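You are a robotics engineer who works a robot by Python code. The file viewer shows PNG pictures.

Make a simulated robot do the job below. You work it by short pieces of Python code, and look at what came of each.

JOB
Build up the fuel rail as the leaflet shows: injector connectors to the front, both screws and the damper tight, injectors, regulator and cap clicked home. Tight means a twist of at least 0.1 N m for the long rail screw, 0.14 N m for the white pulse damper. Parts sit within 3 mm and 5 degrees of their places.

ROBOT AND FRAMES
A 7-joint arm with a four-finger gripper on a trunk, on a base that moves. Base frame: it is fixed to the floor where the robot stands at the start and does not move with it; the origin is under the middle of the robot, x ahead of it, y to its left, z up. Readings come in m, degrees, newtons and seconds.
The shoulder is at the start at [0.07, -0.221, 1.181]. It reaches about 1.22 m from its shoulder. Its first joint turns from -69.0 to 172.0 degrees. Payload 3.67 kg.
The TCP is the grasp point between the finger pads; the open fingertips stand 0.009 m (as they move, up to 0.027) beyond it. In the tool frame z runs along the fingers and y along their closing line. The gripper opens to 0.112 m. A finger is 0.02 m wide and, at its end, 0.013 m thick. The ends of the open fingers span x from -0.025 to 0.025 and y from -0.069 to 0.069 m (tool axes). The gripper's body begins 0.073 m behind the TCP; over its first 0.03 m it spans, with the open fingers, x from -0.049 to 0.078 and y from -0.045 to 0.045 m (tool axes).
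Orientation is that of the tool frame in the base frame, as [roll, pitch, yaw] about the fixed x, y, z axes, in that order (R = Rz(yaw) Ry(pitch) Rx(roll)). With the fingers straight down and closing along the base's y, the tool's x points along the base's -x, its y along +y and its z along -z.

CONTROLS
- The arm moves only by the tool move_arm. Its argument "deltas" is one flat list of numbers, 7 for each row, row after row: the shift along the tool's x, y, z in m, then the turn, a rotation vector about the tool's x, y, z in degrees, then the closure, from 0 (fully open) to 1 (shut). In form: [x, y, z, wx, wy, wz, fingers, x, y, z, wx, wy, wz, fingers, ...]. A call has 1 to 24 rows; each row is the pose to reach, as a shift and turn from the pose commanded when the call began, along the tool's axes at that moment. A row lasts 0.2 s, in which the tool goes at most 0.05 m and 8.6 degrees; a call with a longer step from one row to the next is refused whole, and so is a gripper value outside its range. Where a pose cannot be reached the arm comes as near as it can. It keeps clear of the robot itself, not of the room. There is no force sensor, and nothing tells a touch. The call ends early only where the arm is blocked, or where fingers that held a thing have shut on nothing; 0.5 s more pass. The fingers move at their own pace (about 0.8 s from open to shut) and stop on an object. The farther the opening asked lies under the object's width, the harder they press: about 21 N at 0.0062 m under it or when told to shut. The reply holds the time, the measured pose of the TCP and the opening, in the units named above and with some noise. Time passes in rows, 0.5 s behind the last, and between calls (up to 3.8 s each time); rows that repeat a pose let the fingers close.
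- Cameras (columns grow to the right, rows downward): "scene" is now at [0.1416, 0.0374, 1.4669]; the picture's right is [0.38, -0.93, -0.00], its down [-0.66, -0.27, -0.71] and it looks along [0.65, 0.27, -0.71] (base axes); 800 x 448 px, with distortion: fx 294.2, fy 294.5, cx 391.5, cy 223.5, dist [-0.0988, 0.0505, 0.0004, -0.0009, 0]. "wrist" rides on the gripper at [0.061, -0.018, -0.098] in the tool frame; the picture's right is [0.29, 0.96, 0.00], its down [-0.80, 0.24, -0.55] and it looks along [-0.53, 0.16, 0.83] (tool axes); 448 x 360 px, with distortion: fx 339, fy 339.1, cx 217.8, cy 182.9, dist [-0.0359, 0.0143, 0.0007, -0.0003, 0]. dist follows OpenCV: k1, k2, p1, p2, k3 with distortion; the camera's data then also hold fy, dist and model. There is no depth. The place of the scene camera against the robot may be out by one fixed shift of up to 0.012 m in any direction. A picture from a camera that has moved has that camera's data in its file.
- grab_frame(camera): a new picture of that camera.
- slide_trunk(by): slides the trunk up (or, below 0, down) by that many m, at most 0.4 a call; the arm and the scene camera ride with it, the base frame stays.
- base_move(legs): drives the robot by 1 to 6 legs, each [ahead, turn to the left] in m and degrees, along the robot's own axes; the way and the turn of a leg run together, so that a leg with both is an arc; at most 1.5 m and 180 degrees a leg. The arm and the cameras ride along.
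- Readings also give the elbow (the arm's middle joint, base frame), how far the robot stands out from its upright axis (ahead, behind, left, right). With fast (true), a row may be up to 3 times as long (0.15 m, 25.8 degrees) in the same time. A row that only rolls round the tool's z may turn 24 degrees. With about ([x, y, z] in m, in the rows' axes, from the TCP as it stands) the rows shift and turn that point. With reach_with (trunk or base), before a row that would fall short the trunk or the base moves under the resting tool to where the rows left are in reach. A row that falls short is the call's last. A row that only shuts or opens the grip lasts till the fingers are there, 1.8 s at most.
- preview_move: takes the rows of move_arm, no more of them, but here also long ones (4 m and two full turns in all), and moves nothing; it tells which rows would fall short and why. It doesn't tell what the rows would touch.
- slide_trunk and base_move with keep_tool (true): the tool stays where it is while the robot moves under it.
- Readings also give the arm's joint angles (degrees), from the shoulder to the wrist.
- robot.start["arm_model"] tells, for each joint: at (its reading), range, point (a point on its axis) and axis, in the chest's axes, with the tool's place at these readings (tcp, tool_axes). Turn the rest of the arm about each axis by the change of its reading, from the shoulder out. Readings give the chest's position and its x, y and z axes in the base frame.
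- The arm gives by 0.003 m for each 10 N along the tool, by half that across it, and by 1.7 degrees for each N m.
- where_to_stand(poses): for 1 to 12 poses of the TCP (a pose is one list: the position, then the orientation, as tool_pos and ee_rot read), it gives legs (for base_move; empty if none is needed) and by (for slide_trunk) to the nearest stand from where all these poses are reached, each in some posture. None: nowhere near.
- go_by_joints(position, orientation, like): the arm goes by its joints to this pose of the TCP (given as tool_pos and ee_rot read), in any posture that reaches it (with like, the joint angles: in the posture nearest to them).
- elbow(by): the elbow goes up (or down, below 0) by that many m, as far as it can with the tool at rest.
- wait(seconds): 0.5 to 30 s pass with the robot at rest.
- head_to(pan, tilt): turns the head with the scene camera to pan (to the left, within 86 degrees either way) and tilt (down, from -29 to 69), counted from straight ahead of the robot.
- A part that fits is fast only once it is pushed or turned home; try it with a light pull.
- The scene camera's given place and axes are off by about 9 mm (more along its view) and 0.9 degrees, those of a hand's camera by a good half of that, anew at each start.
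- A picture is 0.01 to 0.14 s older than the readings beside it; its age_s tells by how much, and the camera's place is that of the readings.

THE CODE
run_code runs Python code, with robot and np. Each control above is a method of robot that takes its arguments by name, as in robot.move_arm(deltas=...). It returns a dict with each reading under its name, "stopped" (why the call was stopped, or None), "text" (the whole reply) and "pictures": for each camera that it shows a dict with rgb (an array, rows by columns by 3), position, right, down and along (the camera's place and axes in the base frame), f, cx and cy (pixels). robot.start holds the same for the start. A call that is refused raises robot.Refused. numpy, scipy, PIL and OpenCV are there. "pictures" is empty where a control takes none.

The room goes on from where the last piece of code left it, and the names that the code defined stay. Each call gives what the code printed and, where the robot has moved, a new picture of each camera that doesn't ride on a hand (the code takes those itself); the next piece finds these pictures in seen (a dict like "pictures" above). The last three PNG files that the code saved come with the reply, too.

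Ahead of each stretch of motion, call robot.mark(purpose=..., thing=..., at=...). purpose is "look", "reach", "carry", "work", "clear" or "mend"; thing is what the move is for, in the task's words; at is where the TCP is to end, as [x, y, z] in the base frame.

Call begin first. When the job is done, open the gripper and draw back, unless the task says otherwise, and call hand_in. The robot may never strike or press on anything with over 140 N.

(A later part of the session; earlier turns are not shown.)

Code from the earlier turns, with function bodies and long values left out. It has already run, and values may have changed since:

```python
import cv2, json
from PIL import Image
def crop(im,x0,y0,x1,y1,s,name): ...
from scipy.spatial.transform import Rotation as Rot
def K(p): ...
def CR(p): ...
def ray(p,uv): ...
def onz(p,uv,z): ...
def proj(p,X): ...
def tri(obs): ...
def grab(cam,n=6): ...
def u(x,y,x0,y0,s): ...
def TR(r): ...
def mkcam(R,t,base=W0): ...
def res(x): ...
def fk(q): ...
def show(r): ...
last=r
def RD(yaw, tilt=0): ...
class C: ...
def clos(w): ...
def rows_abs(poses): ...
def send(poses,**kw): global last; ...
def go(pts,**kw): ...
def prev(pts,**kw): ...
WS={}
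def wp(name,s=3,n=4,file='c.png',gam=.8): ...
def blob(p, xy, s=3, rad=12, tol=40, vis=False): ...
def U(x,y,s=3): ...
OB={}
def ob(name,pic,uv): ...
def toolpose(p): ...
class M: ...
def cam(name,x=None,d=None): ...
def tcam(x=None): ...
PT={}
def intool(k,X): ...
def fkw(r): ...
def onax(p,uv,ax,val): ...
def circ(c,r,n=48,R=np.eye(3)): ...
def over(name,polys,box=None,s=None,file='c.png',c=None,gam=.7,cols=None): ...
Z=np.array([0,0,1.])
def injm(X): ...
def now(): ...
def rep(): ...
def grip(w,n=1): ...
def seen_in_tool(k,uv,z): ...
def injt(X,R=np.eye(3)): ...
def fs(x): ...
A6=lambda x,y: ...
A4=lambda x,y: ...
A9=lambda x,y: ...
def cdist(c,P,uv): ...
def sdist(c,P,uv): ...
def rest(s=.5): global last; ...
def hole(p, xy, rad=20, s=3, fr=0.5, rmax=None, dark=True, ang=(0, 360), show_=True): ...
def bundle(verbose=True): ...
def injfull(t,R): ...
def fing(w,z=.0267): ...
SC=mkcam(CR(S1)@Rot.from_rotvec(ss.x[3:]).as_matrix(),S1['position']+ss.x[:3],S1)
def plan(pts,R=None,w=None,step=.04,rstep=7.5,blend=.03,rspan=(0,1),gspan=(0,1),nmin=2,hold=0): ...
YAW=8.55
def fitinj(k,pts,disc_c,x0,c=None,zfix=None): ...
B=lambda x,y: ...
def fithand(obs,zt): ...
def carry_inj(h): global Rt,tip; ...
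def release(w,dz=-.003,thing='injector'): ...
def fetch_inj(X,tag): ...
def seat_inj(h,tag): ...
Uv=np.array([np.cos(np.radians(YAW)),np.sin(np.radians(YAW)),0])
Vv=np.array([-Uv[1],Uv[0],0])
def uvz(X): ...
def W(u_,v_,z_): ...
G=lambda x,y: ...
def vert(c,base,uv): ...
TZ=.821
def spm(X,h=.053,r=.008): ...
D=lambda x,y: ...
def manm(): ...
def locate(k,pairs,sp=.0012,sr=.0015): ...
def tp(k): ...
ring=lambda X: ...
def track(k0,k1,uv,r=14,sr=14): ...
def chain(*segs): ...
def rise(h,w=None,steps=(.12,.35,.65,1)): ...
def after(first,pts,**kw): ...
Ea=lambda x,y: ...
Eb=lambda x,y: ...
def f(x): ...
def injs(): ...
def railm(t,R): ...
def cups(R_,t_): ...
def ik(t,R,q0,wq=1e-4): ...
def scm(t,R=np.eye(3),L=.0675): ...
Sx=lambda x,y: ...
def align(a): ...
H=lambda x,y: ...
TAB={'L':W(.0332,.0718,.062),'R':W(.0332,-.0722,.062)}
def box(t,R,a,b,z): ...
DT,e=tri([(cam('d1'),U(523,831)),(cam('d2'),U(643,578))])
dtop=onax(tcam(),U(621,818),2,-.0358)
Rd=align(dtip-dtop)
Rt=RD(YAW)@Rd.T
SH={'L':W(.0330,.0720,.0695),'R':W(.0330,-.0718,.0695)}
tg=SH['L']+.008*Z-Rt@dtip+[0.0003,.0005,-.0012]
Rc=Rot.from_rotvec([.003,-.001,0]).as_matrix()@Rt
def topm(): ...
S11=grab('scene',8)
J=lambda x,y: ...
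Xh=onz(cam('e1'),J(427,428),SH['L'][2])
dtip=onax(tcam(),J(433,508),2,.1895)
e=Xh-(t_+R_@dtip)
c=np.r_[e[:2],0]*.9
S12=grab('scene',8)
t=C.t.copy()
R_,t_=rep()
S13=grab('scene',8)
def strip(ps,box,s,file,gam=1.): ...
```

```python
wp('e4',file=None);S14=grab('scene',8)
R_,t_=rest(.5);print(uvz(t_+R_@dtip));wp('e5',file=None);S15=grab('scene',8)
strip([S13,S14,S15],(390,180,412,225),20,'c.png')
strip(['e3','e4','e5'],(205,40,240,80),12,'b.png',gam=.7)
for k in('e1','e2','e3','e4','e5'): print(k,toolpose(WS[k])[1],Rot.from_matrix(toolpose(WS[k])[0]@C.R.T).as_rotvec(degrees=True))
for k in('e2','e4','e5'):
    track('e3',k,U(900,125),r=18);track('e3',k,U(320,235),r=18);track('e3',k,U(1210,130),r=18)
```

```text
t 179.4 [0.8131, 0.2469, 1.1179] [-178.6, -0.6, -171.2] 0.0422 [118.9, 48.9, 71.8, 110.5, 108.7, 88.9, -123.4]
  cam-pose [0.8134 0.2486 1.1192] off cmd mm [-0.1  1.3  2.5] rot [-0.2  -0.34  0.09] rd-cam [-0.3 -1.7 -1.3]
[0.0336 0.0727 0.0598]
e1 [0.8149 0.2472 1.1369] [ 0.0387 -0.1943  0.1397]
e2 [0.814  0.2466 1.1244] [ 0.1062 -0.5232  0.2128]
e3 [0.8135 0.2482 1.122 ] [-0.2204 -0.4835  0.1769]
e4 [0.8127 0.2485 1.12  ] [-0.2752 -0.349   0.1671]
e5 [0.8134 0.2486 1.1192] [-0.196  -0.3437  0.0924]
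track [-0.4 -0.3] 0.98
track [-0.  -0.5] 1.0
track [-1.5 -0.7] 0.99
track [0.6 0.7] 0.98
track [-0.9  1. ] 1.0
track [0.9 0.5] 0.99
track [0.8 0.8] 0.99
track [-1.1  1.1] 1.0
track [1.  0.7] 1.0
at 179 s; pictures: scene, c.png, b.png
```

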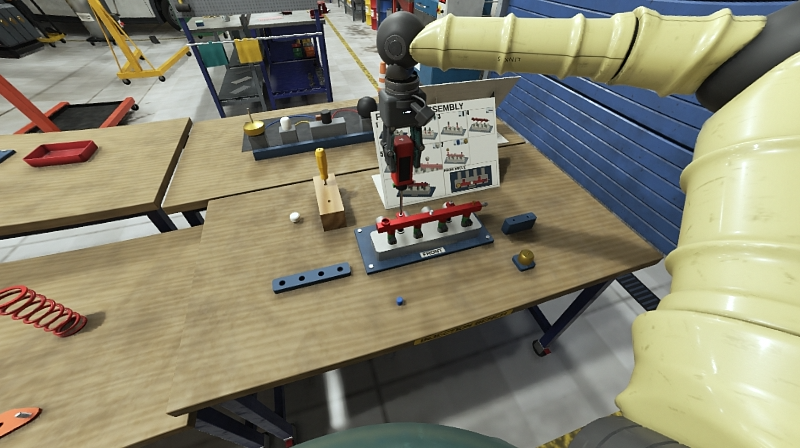

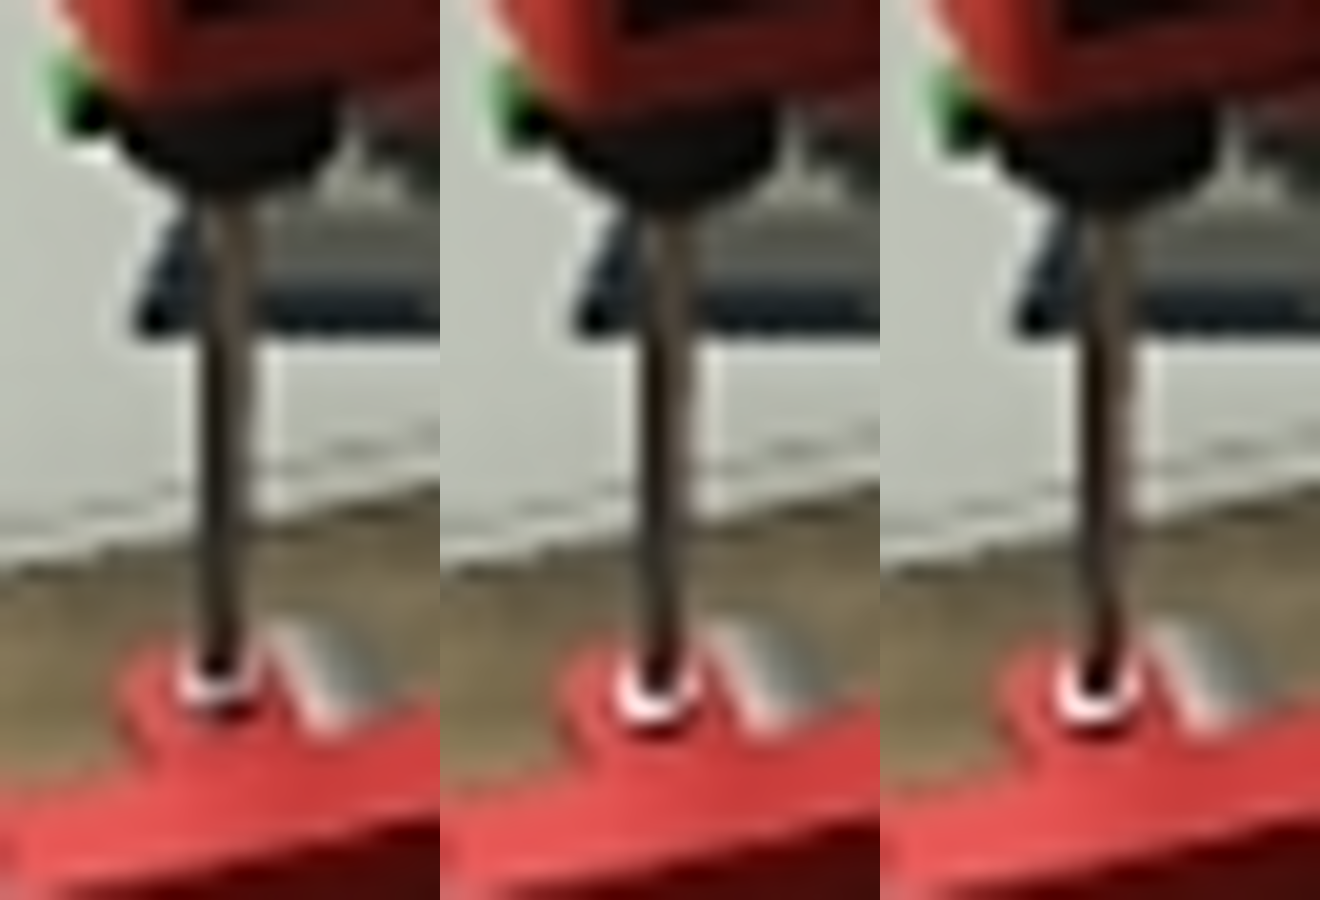

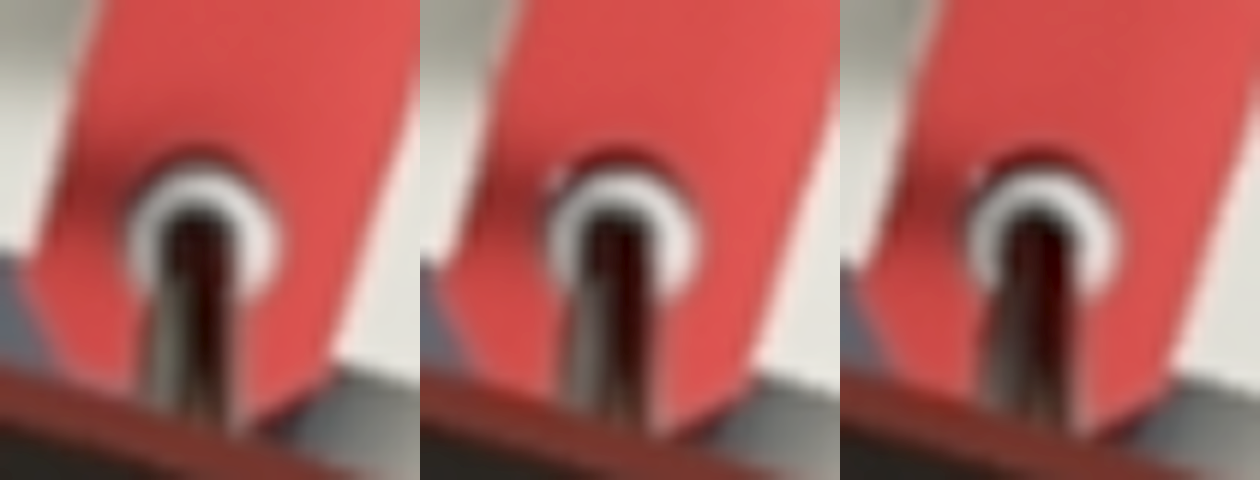

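```python
t=C.t.copy()
send([(t-.001*k*Z,C.R,C.g) for k in(1.5,3,4.2,4.2,4.2,4.2,4.2)]);R_,t_=rep();print(uvz(t_+R_@dtip));wp('e6',file=None,n=1);S16=grab('scene',1)
for i in range(3): print(now()[1])
for k in('e6',):
    track('e5',k,U(900,125),r=18);track('e5',k,U(320,235),r=18);track('e5',k,U(1210,130),r=18);track('e5',k,U(621,818),r=22)
strip([S11,S15,S16],(390,180,412,225),20,'c.png')
strip(['e4','e5','e6'],(205,40,240,80),12,'b.png',gam=.7)
```

```text
t 180.9 pos [0.8118 0.2467 1.1176] err mm [-1.8 -0.6  5.1] deg [ 0.13 -0.78  1.16] w 0.0422 q [118.9, 49.1, 71.9, 110.8, 108.3, 88.7, -124.3] ch 1.1808
  cam-pose [0.8132 0.2481 1.119 ] off cmd mm [-0.4  0.7  6.6] rot [-0.04 -0.64  1.2 ] rd-cam [-1.4 -1.4 -1.4]
[0.0343 0.0726 0.0597]
[0.8132 0.2481 1.119 ]
[0.8132 0.2481 1.119 ]
[0.8132 0.2481 1.119 ]
track [0.2 2. ] 0.99
track [-0.8 -2.3] 0.99
track [-0.8  2.9] 0.99
track [ 0.1 -0.1] 1.0
at 181 s; pictures: scene, c.png, b.png
```

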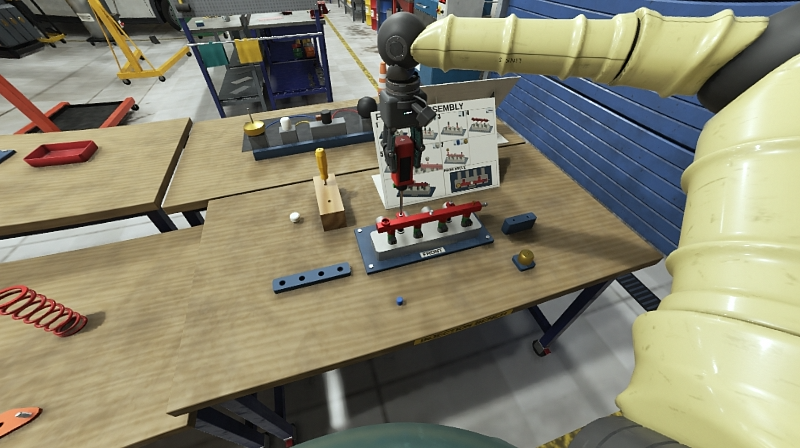

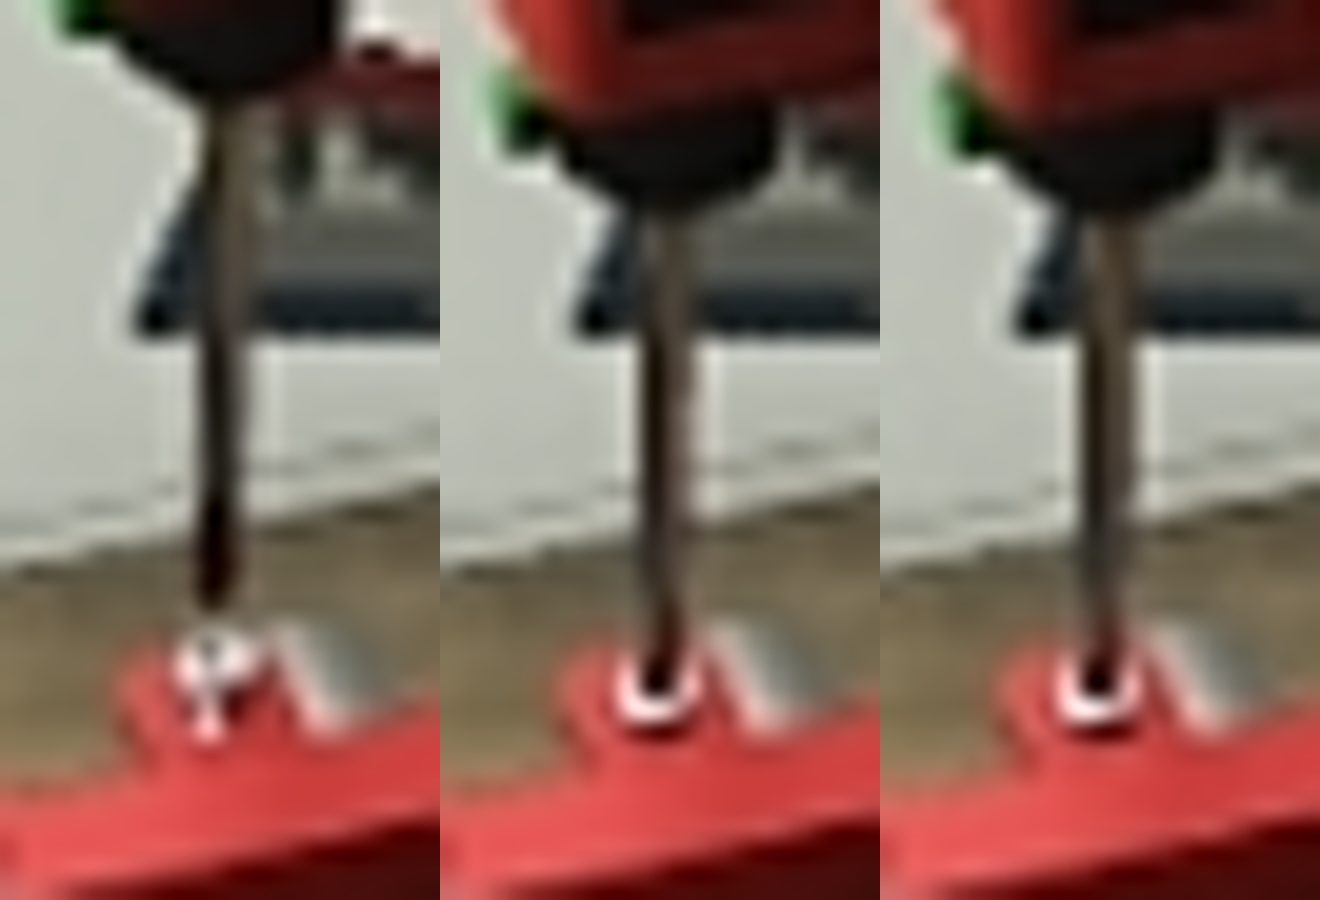

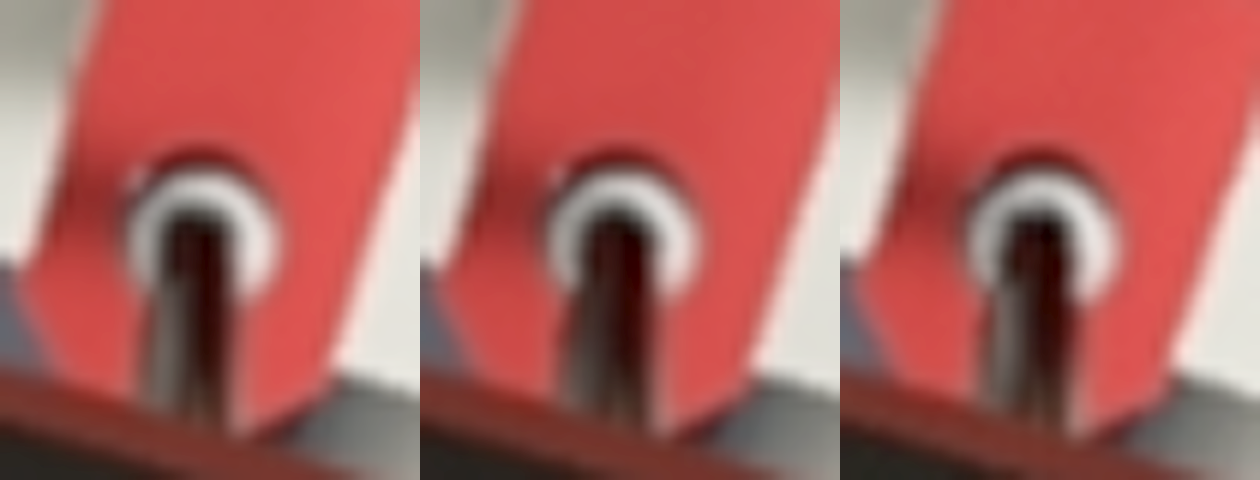

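```python
robot.mark(purpose='carry',thing='cordless screwdriver',at=[float(x) for x in W(.03,-.072,.265)])
tg=SH['R']+.007*Z-Rt@dtip+[-.0005,-.0002,-.0012]
first=[(C.t+h*Z,C.R,C.g) for h in(.004,.008,.014)]
send(after(first,[np.r_[C.t[:2],1.152],np.r_[tg[:2],1.152],tg],blend=.012,step=.035,hold=2));R_,t_=rep();print(uvz(t_+R_@dtip));wp('f1',file=None)
over('f1',topm(),s=3,file='a.png');over('f1',[],(200,35,245,80),file='b.png',s=20,gam=1)
S17=grab('scene',8)
```

```text
t 184.7 pos [0.8339 0.104  1.1337] err mm [-1.2 -1.4 -1. ] deg [0.1  0.02 0.06] w 0.0422 q [121.4, 60.7, 70.4, 107.5, 106.4, 94.7, -136.8] ch 1.1798
  cam-pose [0.8352 0.104  1.1347] off cmd mm [ 0.  -1.4  0. ] rot [-0.03 -0.09 -0.03] rd-cam [-1.3  0.  -1. ]
[ 0.0328 -0.0729  0.0753]
view (0, 0, 448, 360) 3
view (200, 35, 245, 80) 20
at 185 s; pictures: scene, a.png, b.png
```

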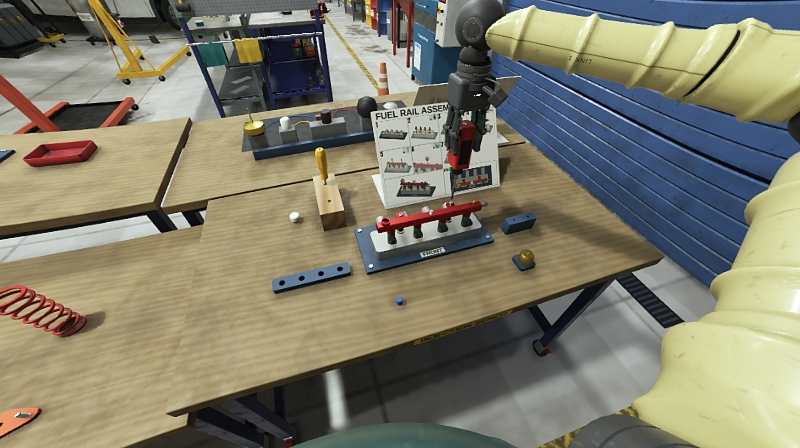

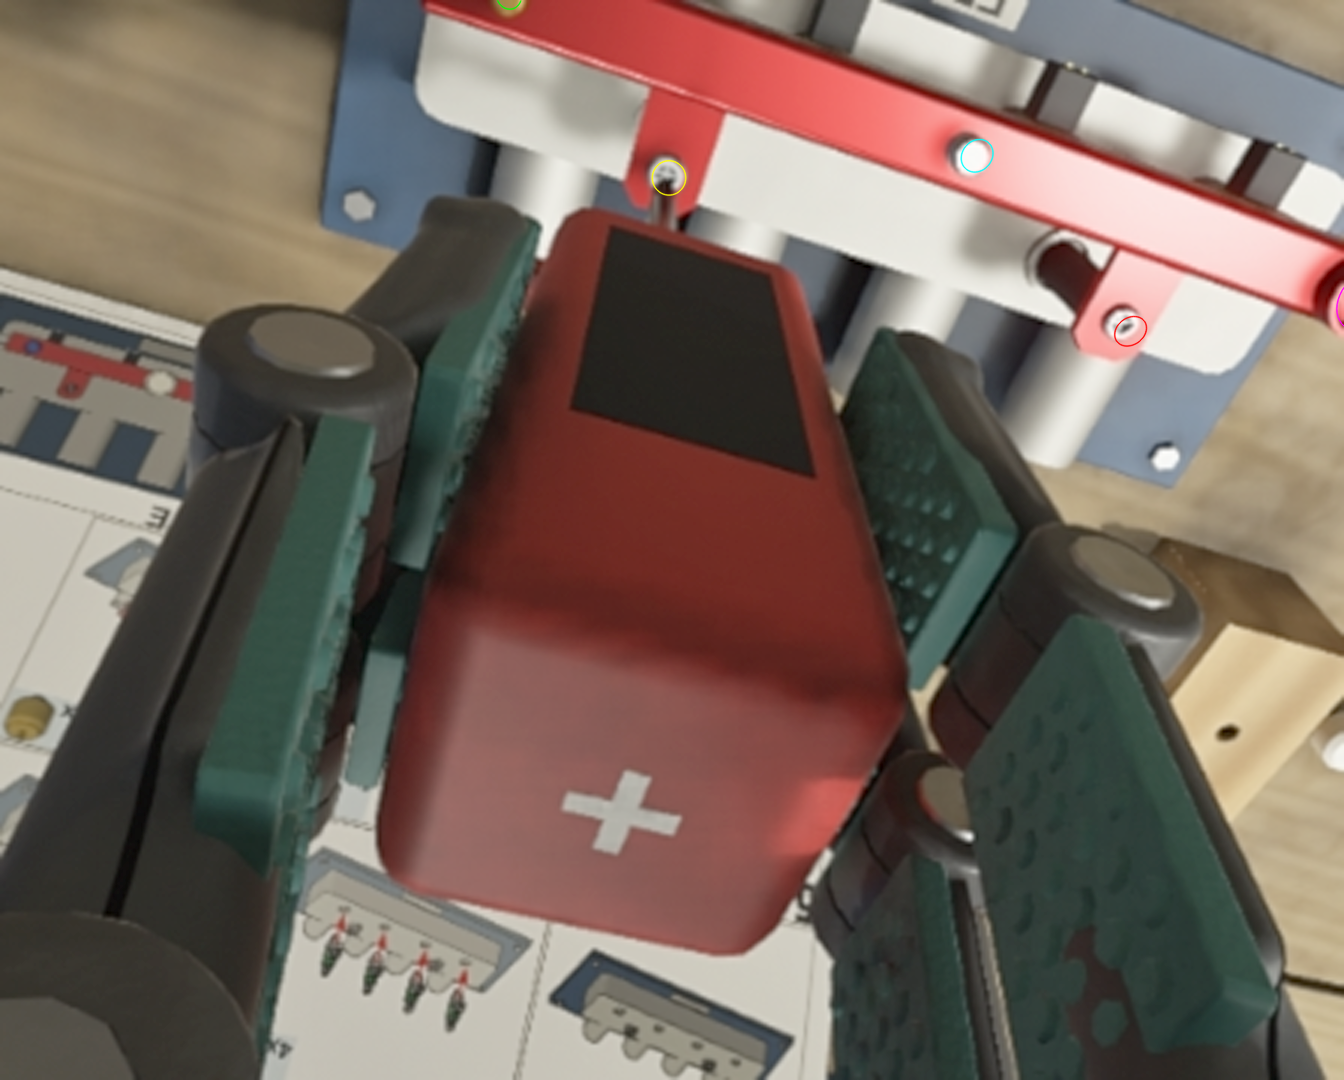

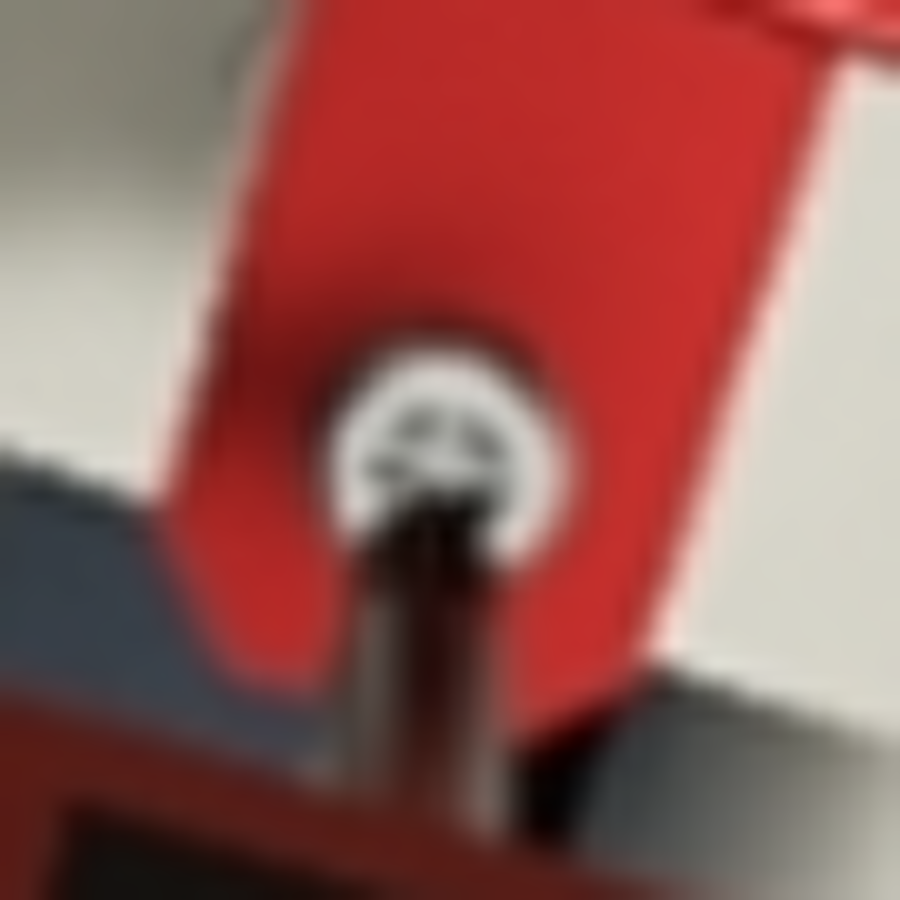

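```python
R_,t_=tp('f1');Xh=onz(cam('f1'),J(441,466),SH['R'][2]);dtip=onax(tcam(),J(428,540),2,.1895);e=Xh-(t_+R_@dtip);print(e,uvz(Xh))
assert np.linalg.norm(e[:2])<.003
robot.mark(purpose='work',thing='long rail screw',at=[float(x) for x in C.t-.016*Z])
t=C.t+np.r_[e[:2],0]*.9
zs=[1.1340,1.1325,1.1300,1.1270,1.1240,1.1217,1.1200,1.1187]+list(np.linspace(1.1180,1.1145,16))
send([(np.r_[t[:2],z],C.R,C.g) for z in zs]);p=wp('f2',file=None,n=1);R_,t_=toolpose(p);print(uvz(t_+R_@dtip))
over('f2',[],(200,35,245,80),file='b.png',s=16,gam=1)
```

```text
[-0.0017 -0.0003 -0.0058] [ 0.0324 -0.0728  0.0695]
t 189.5 pos [0.8328 0.1028 1.1198] err mm [-0.8 -2.3  5.3] deg [ 0.34 -0.24  0.16] w 0.0422 q [120.7, 61.2, 69.8, 108.3, 105.5, 93.3, -136.6] ch 1.1794
[ 0.0343 -0.0722  0.0626]
view (200, 35, 245, 80) 16
at 190 s; pictures: scene, b.png
```

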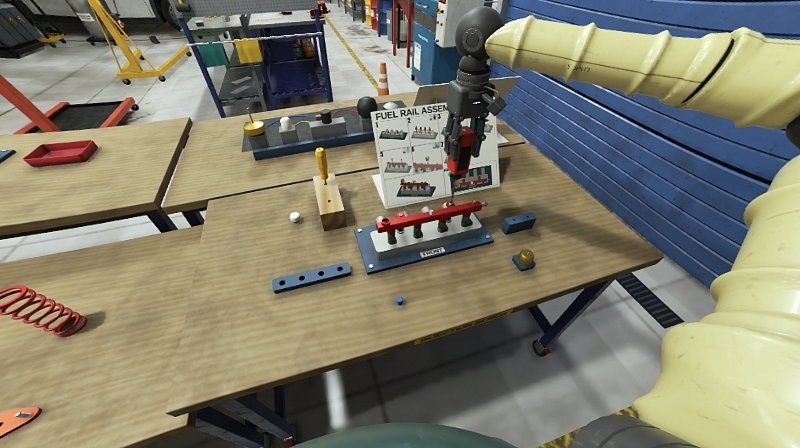

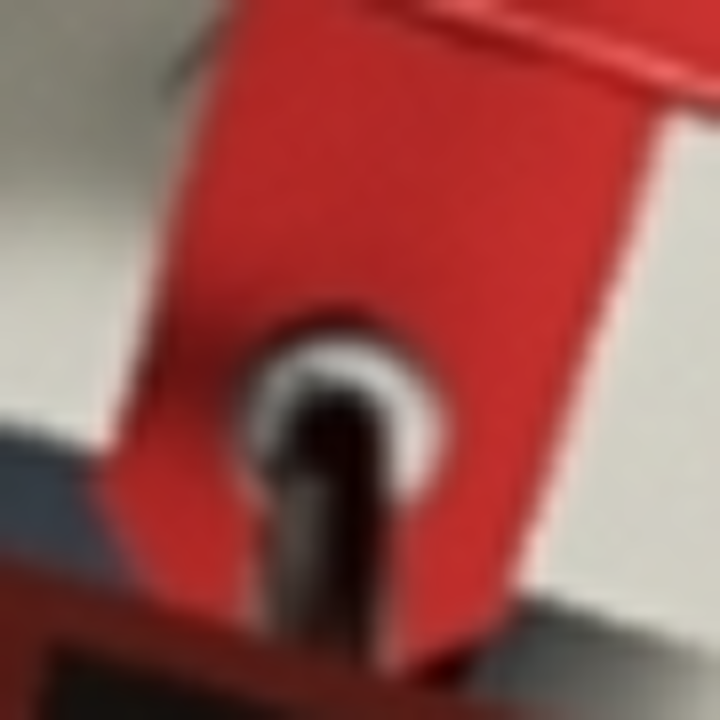

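```python
print(now()[1])
t=C.t.copy()
send([(np.r_[t[:2],z],C.R,C.g) for z in np.linspace(1.1144,1.1128,14)]);p=wp('f3',file=None,n=1);R_,t_=toolpose(p);print(uvz(t_+R_@dtip),Rot.from_matrix(R_@C.R.T).as_rotvec(degrees=True))
over('f3',[],(200,35,245,80),file='b.png',s=16,gam=1)
```

```text
[0.8347 0.1036 1.1196]
t 194.7 pos [0.8321 0.1039 1.1192] err mm [-1.5 -1.2  6.4] deg [ 0.18 -0.47  0.76] w 0.0422 q [120.7, 61.2, 69.7, 108.6, 105.2, 93.2, -137.0] ch 1.1795
[ 0.033  -0.0717  0.0615] [-0.0828 -0.5105  0.761 ]
view (200, 35, 245, 80) 16
at 195 s; pictures: scene, b.png
```

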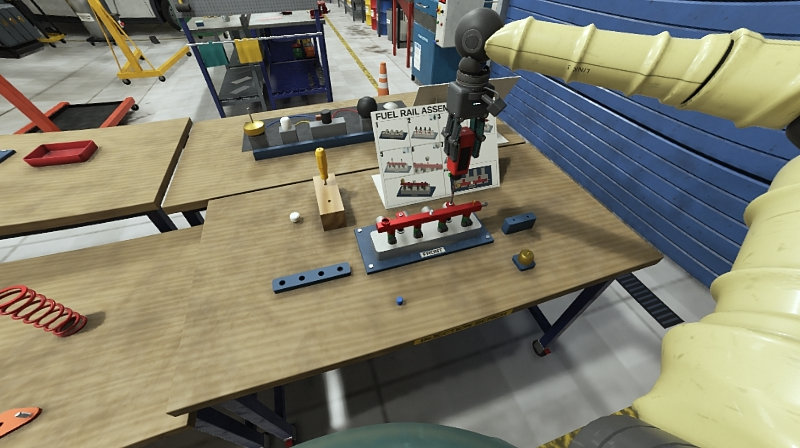

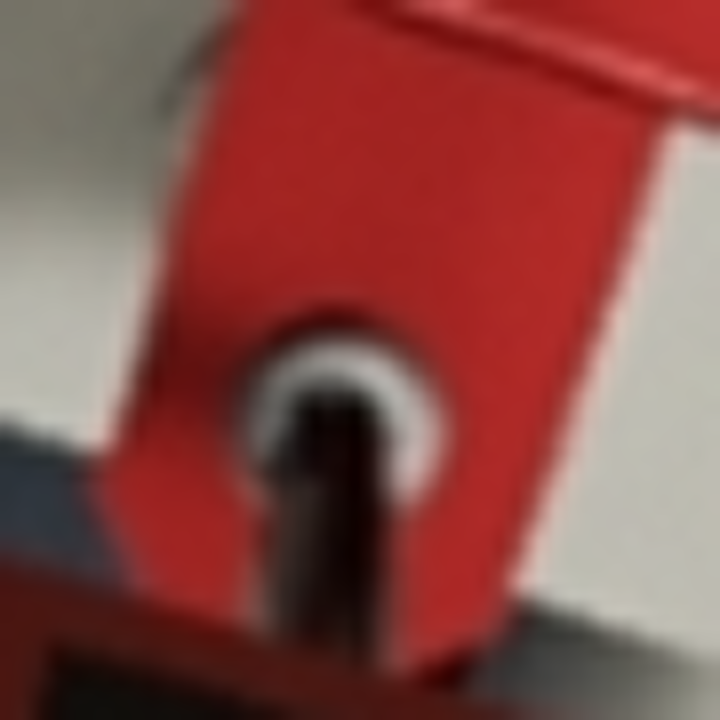

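```python
wp('f4',file=None,n=4);print(toolpose(WS['f4'])[1],Rot.from_matrix(toolpose(WS['f4'])[0]@C.R.T).as_rotvec(degrees=True))
def edgeline(k,A,B_,n=14,half=3.5,ch=None):
    # sub-pixel edge points near the projected segment A-B
    from scipy.ndimage import map_coordinates
    c=cam(k);P=np.array([A+(B_-A)*s for s in np.linspace(0,1,n)]);q=proj(c,P);d=q[-1]-q[0];d/=np.linalg.norm(d);nn=np.array([d[1],-d[0]])
    g=WS[k]['rgb'].astype(float);g=g[...,1] if ch is None else g[...,ch];out=[]
    for x in q:
        s=np.arange(-half,half,.1);v=map_coordinates(g,[x[1]+s*nn[1],x[0]+s*nn[0]],order=3);dv=np.abs(np.gradient(v))**3;out.append(x+nn*(dv@s)/dv.sum())
    return np.array(out)
def tabwidth(k,v0):
    o=[]
    for sg in(1,-1):
        E=edgeline(k,W(.016,v0+sg*.011,.062),W(.034,v0+sg*.011,.062));o.append(np.median([uvz(onz(cam(k),x,TAB['L'][2]))[1] for x in E]))
    print(k,'tab width',round(o[0]-o[1],5),'z',tp(k)[1][2])
for k,v in(('e1',.072),('e5',.072),('e6',.072),('f1',-.072),('f2',-.072),('f3',-.072),('f4',-.072)): tabwidth(k,v)
def relmove(k0,k1,feats):
    pr=[]
    for xy,z in feats:
        pr.append((onz(cam(k0),U(*xy),z),track(k0,k1,U(*xy),r=12,sr=16)))
    return locate(k1,pr,sp=.003)
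locate('f1',[(PT['boltBR'],U(358,206)),(PT['boltBL'],U(1166,458)),(W(0,.0,.0868),U(974,156))],sp=.002)
print(tp('f1')[1])
for k in('f2','f3','f4'): R_,t_=relmove('f1',k,[((358,206),.837),((1166,458),.837),((970,154),.954),((1124,325),.935),((430,105),.871)]);print(k,t_,uvz(t_+R_@dtip))
locate('e1',[(PT['boltBL'],U(857,355)),(PT['boltFL'],U(1011,8)),(W(0,.122,.085),U(890,121)),(SH['L'],J(427,428))],sp=.002)
print(tp('e1')[1])
for k in('e5','e6'): R_,t_=relmove('e1',k,[((890,121),.953),((1192,125),.836),((320,235),.88),((860,240),.871),((640,190),.932)]);print(k,t_,uvz(t_+R_@dtip))
```

```text
[0.8325 0.105  1.1209] [-0.0828 -0.5105  0.761 ]
e1 tab width 0.0219 z 1.1369386727919137
e5 tab width 0.02175 z 1.1191842752928896
e6 tab width 0.02183 z 1.1190403850746296
f1 tab width 0.02169 z 1.1347040462768132
f2 tab width 0.02194 z 1.1219683198815524
f3 tab width 0.02197 z 1.1208967538047154
f4 tab width 0.02199 z 1.1208967538047154
locate f1 [-0.3  0.2 -0.3] [-0.03 -0.01  0.  ] [-0.   0.1 -0.2 -0.1  0.1 -0. ]
[0.8349 0.1042 1.1344]
track [-4.1  3.2] 0.98
track [3.4 4.9] 0.98
track [3.4 4.7] 0.96
track [4.6 5.8] 0.95
track [-3.6  2.7] 0.98
locate f2 [-1.  0. -1.] [0.   0.01 0.03] [ 0.1  0.   0.  -0.1 -0.  -0.1  0.   0.1 -0.1  0. ]
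f2 [0.8335 0.1041 1.1209] [ 0.0332 -0.072   0.0615]
track [-4.4  2.2] 0.96
track [2.7 7. ] 0.98
track [3.8 6.6] 0.96
track [4.6 8.2] 0.92
track [-3.8  1.9] 0.98
locate f3 [ 0.4 -0.4 -1.4] [ 0.02  0.02 -0.1 ] [ 0.1 -0.2 -0.1  0.2  0.  -0.  -0.1  0.3  0.1 -0.2]
f3 [0.8329 0.1045 1.1195] [ 0.0333 -0.0721  0.0601]
track [-4.4  2.1] 0.96
track [2.7 7. ] 0.99
track [3.8 6.6] 0.96
track [4.6 8.2] 0.92
track [-3.8  1.9] 0.98
locate f4 [ 0.4 -0.4 -1.4] [ 0.02  0.02 -0.11] [ 0.  -0.2 -0.1  0.2  0.  -0.  -0.1  0.3  0.1 -0.2]
f4 [0.8329 0.1045 1.1195] [ 0.0333 -0.0721  0.0601]
locate e1 [-0.9  0.4  0.9] [-0.07  0.04  0.03] [-0.8 -0.   0.2 -0.7 -0.  -0.2  0.5  0.8]
[0.814  0.2475 1.1378]
track [4.6 4.9] 0.92
track [7.6 3.6] 0.98
track [-3.4  4.7] 0.99
track [3.4 5.4] 0.99
track [0.  3.8] 0.84
locate e5 [ 0.1 -1.2  2.9] [-0.05  0.03  0.09] [-0.  -0.4  0.1 -0.3 -0.1 -0.2 -0.1 -0.6  0.2  1.3]
e5 [0.8136 0.2474 1.1221] [0.0347 0.0715 0.0627]
track [4.7 7. ] 0.94
track [6.9 6.4] 0.99
track [-4.8  2.1] 1.0
track [2.8 5.9] 1.0
track [0.1 3.6] 0.84
locate e6 [-0.6 -1.2  2.5] [-0.04  0.    0.06] [ 0.2 -0.6  0.  -0.1  0.  -0.2 -0.3 -0.3 -0.   1.3]
e6 [0.8126 0.2469 1.1216] [0.0348 0.0716 0.0622]
at 195 s; pictures: none, as the robot has not moved
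```

```python
dtop=onax(tcam(),track('d5','f4',U(621,818),r=22),2,-.0358)
Rd=align(dtip-dtop);Rt=RD(YAW)@Rd.T;Rc=Rot.from_rotvec([.002,.001,-.001]).as_matrix()@Rt
HOLE=np.array([.9503,.4385,.8915])
tg=HOLE+.010*Z-Rt@dtip+[-.0005,.0003,-.0012]
robot.mark(purpose='carry',thing='cordless screwdriver',at=[float(tg[0]),float(tg[1]),1.012])
first=[(C.t+h*Z,C.R,C.g) for h in(.004,.008,.014)]
send(after(first,[np.r_[C.t[:2],1.17],np.r_[tg[:2],1.15],tg],R=Rc,rspan=(.15,.8),blend=.03,step=.045,hold=2));R_,t_=rep();print(t_+R_@dtip-HOLE);wp('g1',file=None)
over('g1',[circ(HOLE,.0055)],s=2,file='a.png');over('g1',[],(200,35,245,80),file='b.png',s=20,gam=1.5)
```

```text
track [ 0.7 -2. ] 0.99
t 199.0 pos [0.9454 0.441  1.0888] err mm [-2.7  1.1 -1.1] deg [-0.03 -0.02  0.22] w 0.0422 q [110.6, 23.5, 73.0, 81.8, 110.3, 86.6, -126.9] ch 1.1793
  cam-pose [0.9478 0.4417 1.0907] off cmd mm [-0.3  1.9  0.8] rot [-0.11 -0.08  0.1 ] rd-cam [-2.4 -0.7 -1.9]
[-0.0007  0.0022  0.0096]
view (0, 0, 448, 360) 2
view (200, 35, 245, 80) 20
at 199 s; pictures: scene, a.png, b.png
```

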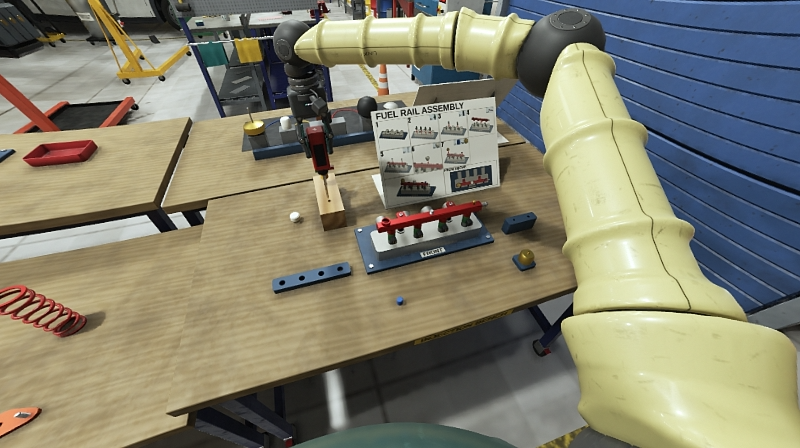

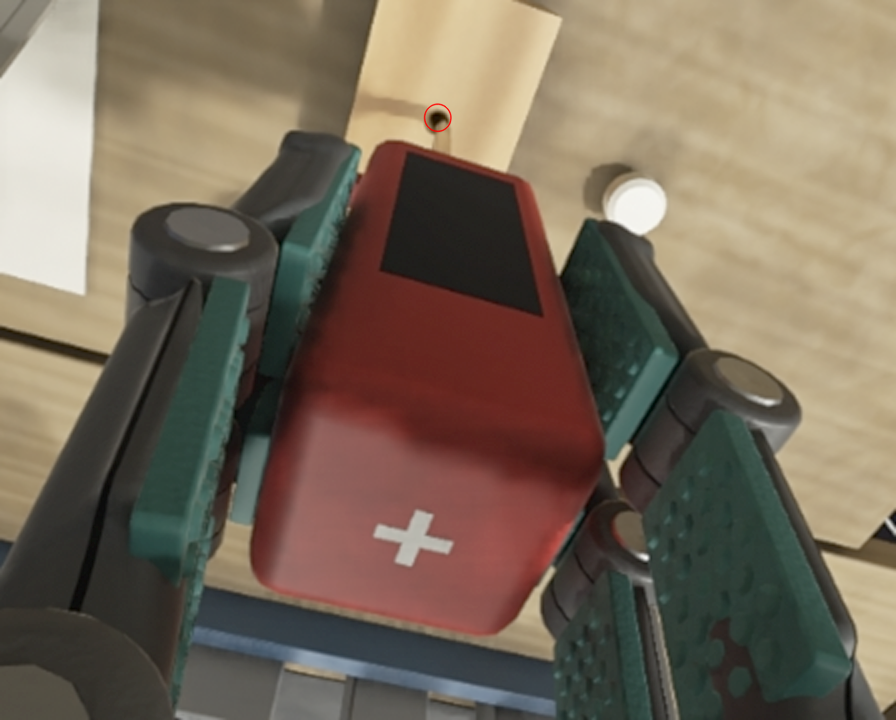

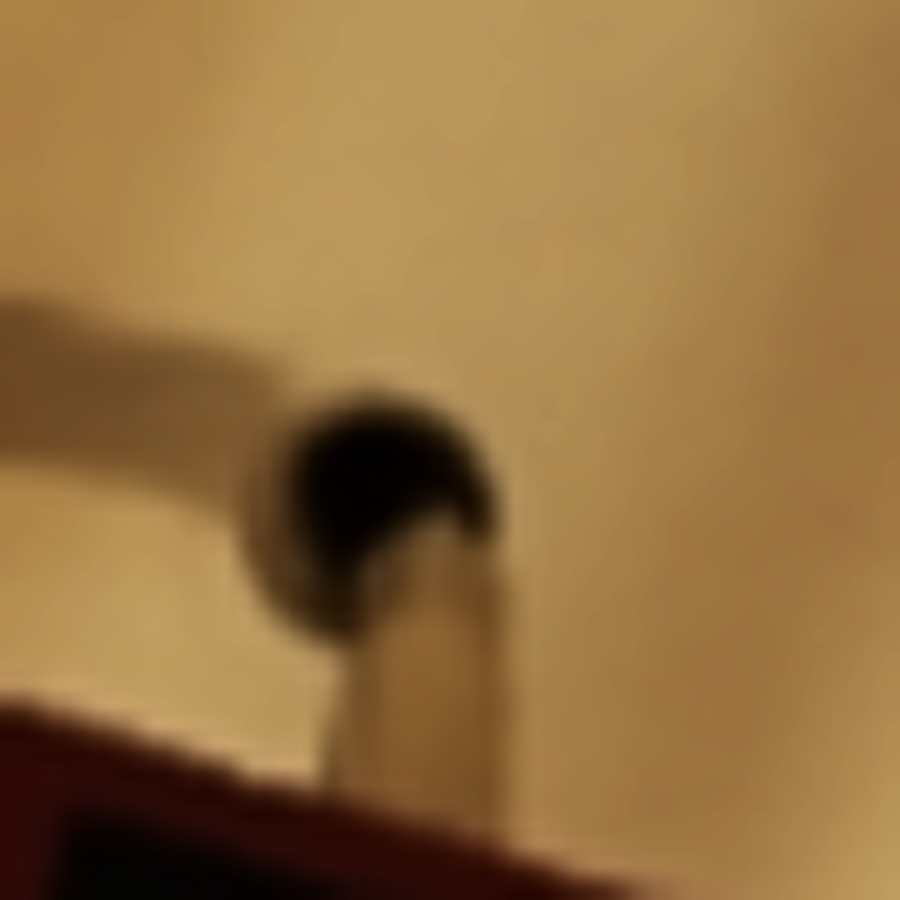

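```python
R_,t_=tp('g1');Xh=onz(cam('g1'),J(370,517),HOLE[2]);dtip=onax(tcam(),J(427,558),2,.1895);e=Xh-(t_+R_@dtip);print(e)
c=np.r_[e[:2],0]*.85
go([C.t+c-.004*Z,C.t+c-.022*Z],step=.007,blend=.002);R_,t_=rep()
assert t_[2]-C.t[2]<.0035
go([np.r_[C.t[:2],1.0122]],step=.014);R_,t_=rep();wp('g2',file=None)
assert t_[2]<1.017
robot.mark(purpose='clear',thing='cordless screwdriver',at=[float(x) for x in C.t+[0,0,.08]])
grip(.060);rep();wp('g3',file='a.png',s=2);
```

```text
[ 0.0015 -0.0021 -0.0096]
t 200.6 pos [0.9489 0.4386 1.067 ] err mm [-0.5  0.5 -0.9] deg [0.27 0.03 0.11] w 0.0422 q [109.4, 23.8, 72.4, 82.2, 109.4, 85.3, -127.0] ch 1.1793
  cam-pose [0.9496 0.437  1.0679] off cmd mm [ 0.2 -1.1 -0. ] rot [-0.08  0.06  0.04] rd-cam [-0.7  1.6 -0.9]
t 202.3 pos [0.9474 0.4371 1.0135] err mm [-2.  -1.   1.3] deg [ 0.22 -0.28  0.12] w 0.0422 q [106.6, 24.0, 70.9, 83.5, 107.1, 81.6, -126.0] ch 1.1793
  cam-pose [0.9485 0.4368 1.0146] off cmd mm [-0.9 -1.3  2.4] rot [ 0.13 -0.2   0.09] rd-cam [-1.1  0.3 -1.1]
t 203.4 pos [0.9475 0.4371 1.0134] err mm [-1.9 -1.   1.2] deg [ 0.22 -0.28  0.12] w 0.0599 q [106.6, 24.0, 70.9, 83.5, 107.0, 81.6, -126.0] ch 1.1793
  cam-pose [0.9487 0.4368 1.0145] off cmd mm [-0.7 -1.3  2.3] rot [ 0.12 -0.23  0.1 ] rd-cam [-1.2  0.3 -1.1]
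at 203 s; pictures: scene, a.png
```

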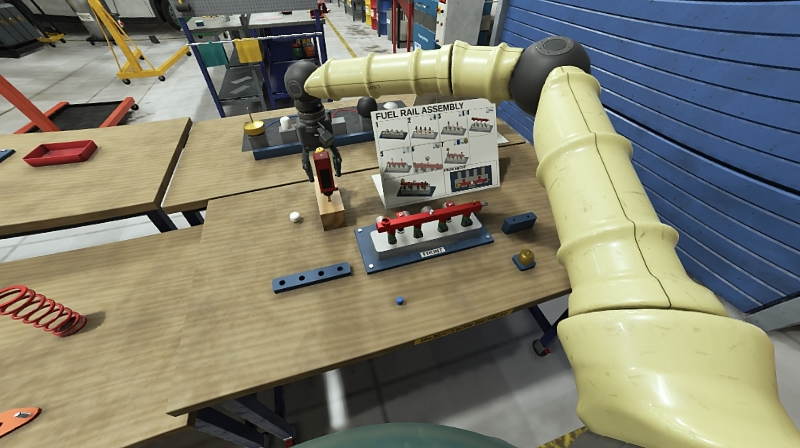

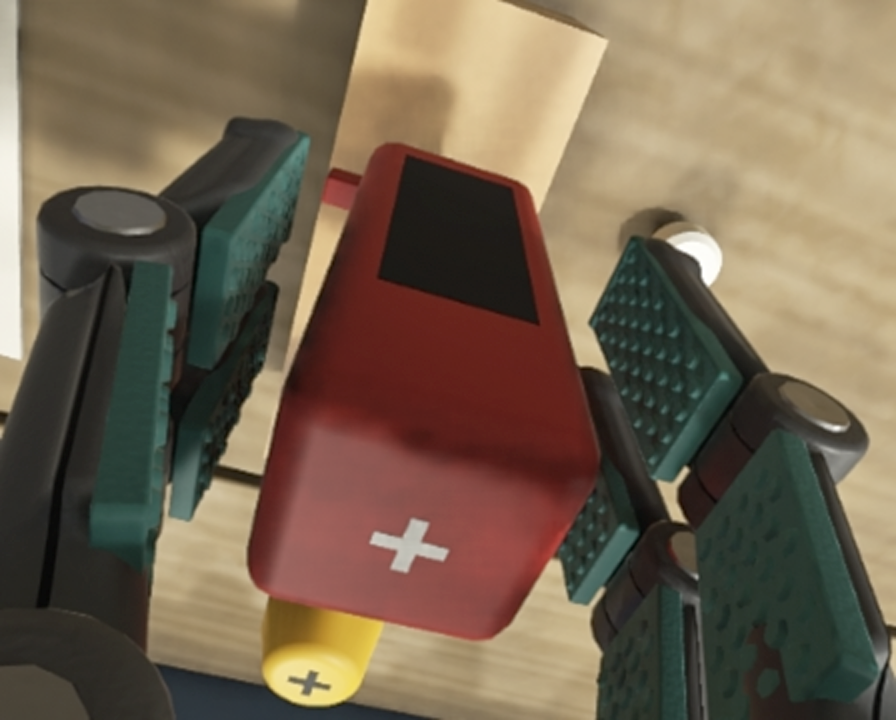

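```python
for k,xy in(('d5',(958,284)),('d4',(1030,393))): ob('damper',k,U(*xy))
OB['damper']['w4']=u(457,580,210,300,14)
X,e=tri([(cam(k),v) for k,v in OB['damper'].items()]);print(X,[a.round(1) for a in e]);PT['damper']=X
q,_=ik(np.r_[X[:2],.8565],RD(YAW),last['joint angles']);print(q)
Rb=Rot.from_euler('z',6.9,degrees=True).as_matrix();pts=[Rb@p+[.1135,.368,1.18] for p in fk(q)[2]]
print(pts[3],pts[4],pts[5])
cs=[DT+a*.021*Uv+b*.021*Vv for a in(1,-1) for b in(1,-1)]
print(min(np.linalg.norm(pts[4]+(pts[5]-pts[4])*s-c_) for s in np.linspace(0,1,30) for c_ in cs))
robot.mark(purpose='reach',thing='white pulse damper',at=[float(X[0]),float(X[1]),0.857])
first=[(C.t+C.R@np.array([0,0,0])+h*Z,C.R,C.g) for h in(.008,.025)]
send(after(first,[np.r_[C.t[:2],1.115],np.r_[X[:2],1.115],np.r_[X[:2],.895]],R=Rot.from_rotvec([.002,.001,0]).as_matrix()@RD(YAW),w=.046,gspan=(.3,.8),rspan=(.2,.7),blend=.03,step=.04,hold=1));rep();wp('m1',file=None)
def dam(X): return [circ(X,.013),circ(X-.003*Z,.015),circ(X-.016*Z,.015),circ(np.r_[X[:2],TZ],.0095)]
over('m1',dam(X),(160,70,290,210),file='a.png',gam=1);over('m1',[],(160,70,290,210),file='b.png',gam=1.4)
```

```text
[0.9537 0.5528 0.8466] [array([-1.1, -0. ]), array([-0.3, -0.1]), array([-0.2, -1.5]), array([0.8, 1. ]), array([1.1, 0.5]), array([-0.2, -0.3])]
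[  97.   11.   66.   73.  104.   71. -124.]
[0.7284 0.1524 1.2284] [0.823  0.2716 1.1859] [0.9527 0.5509 1.078 ]
0.06328666579466428
t 207.2 pos [0.9523 0.5509 0.895 ] err mm [-1.4 -1.9  0. ] deg [-0.13  0.04  0.05] w 0.0476 q [98.2, 12.3, 69.1, 74.2, 103.5, 74.1, -123.0] ch 1.1793
  cam-pose [0.9525 0.5527 0.8967] off cmd mm [-1.3 -0.2  1.7] rot [-0.3   0.06  0.1 ] rd-cam [-0.2 -1.8 -1.7]
view (160, 70, 290, 210) 7
view (160, 70, 290, 210) 7
at 207 s; pictures: scene, a.png, b.png
```

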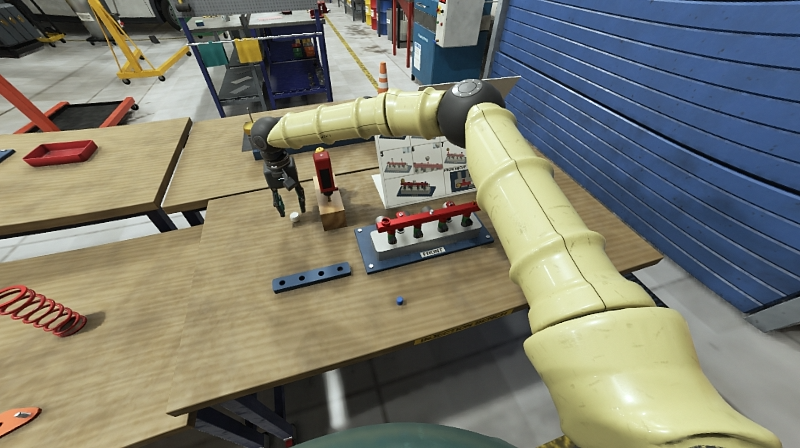

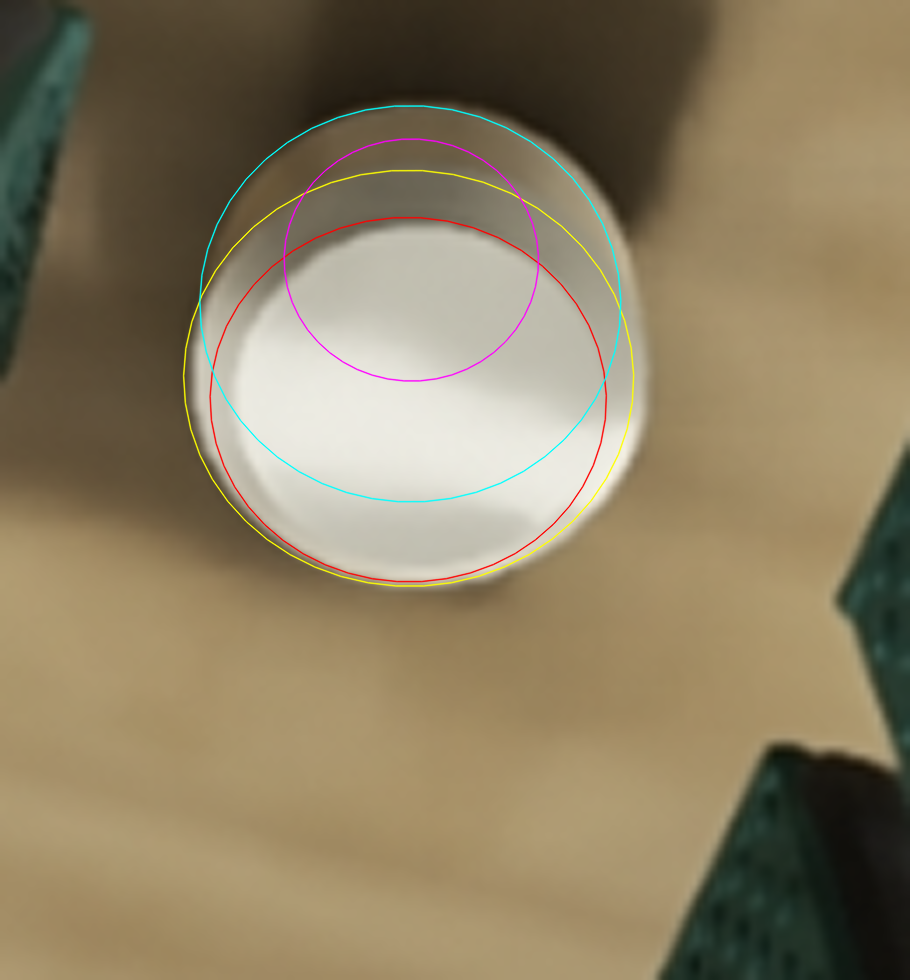

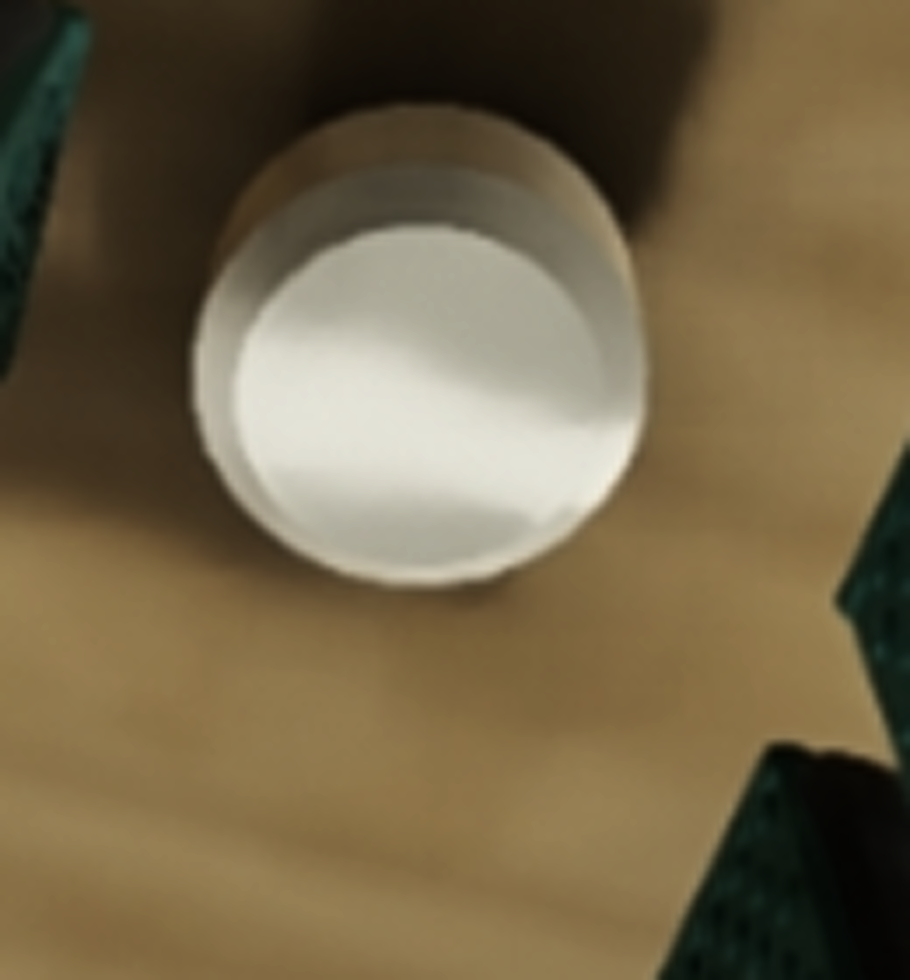

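```python
S18=grab('scene')
def armpts(q): return [Rb@p+[.1135,.368,1.18] for p in fk(q)[2]]
pts=armpts(last['joint angles'])
ax=(pts[5]-pts[4]);ax/=np.linalg.norm(ax);Ra=Rot.align_vectors([ax],[Z])[0].as_matrix()
over(S18,[np.array([pts[4],pts[5]])]+[circ(pts[5]-ax*d,.04,R=Ra) for d in(.08,.14,.2)]+[box(DT,RD(YAW),.021,.021,0)],(230,80,400,200),c=SC,file='a.png')
for q in (last['joint angles'],ik(C.t-.039*Z,C.R,last['joint angles'])[0]):
    pts=armpts(q);print(q,min(np.linalg.norm(pts[4]+(pts[5]-pts[4])*s-c_) for s in np.linspace(0,1,30) for c_ in cs))
K7=lambda x,y:u(x,y,160,70,7)
e=seen_in_tool('m1',K7(419,399),.8466);print(e)
```

```text
view (230, 80, 400, 200) 7
[98.2, 12.3, 69.1, 74.2, 103.5, 74.1, -123.0] 0.0943171863268637
[  96.   11.   68.   73.  102.   72. -123.] 0.06558280986688622
[-0.0006  0.0007  0.0501]
at 207 s; pictures: a.png
```

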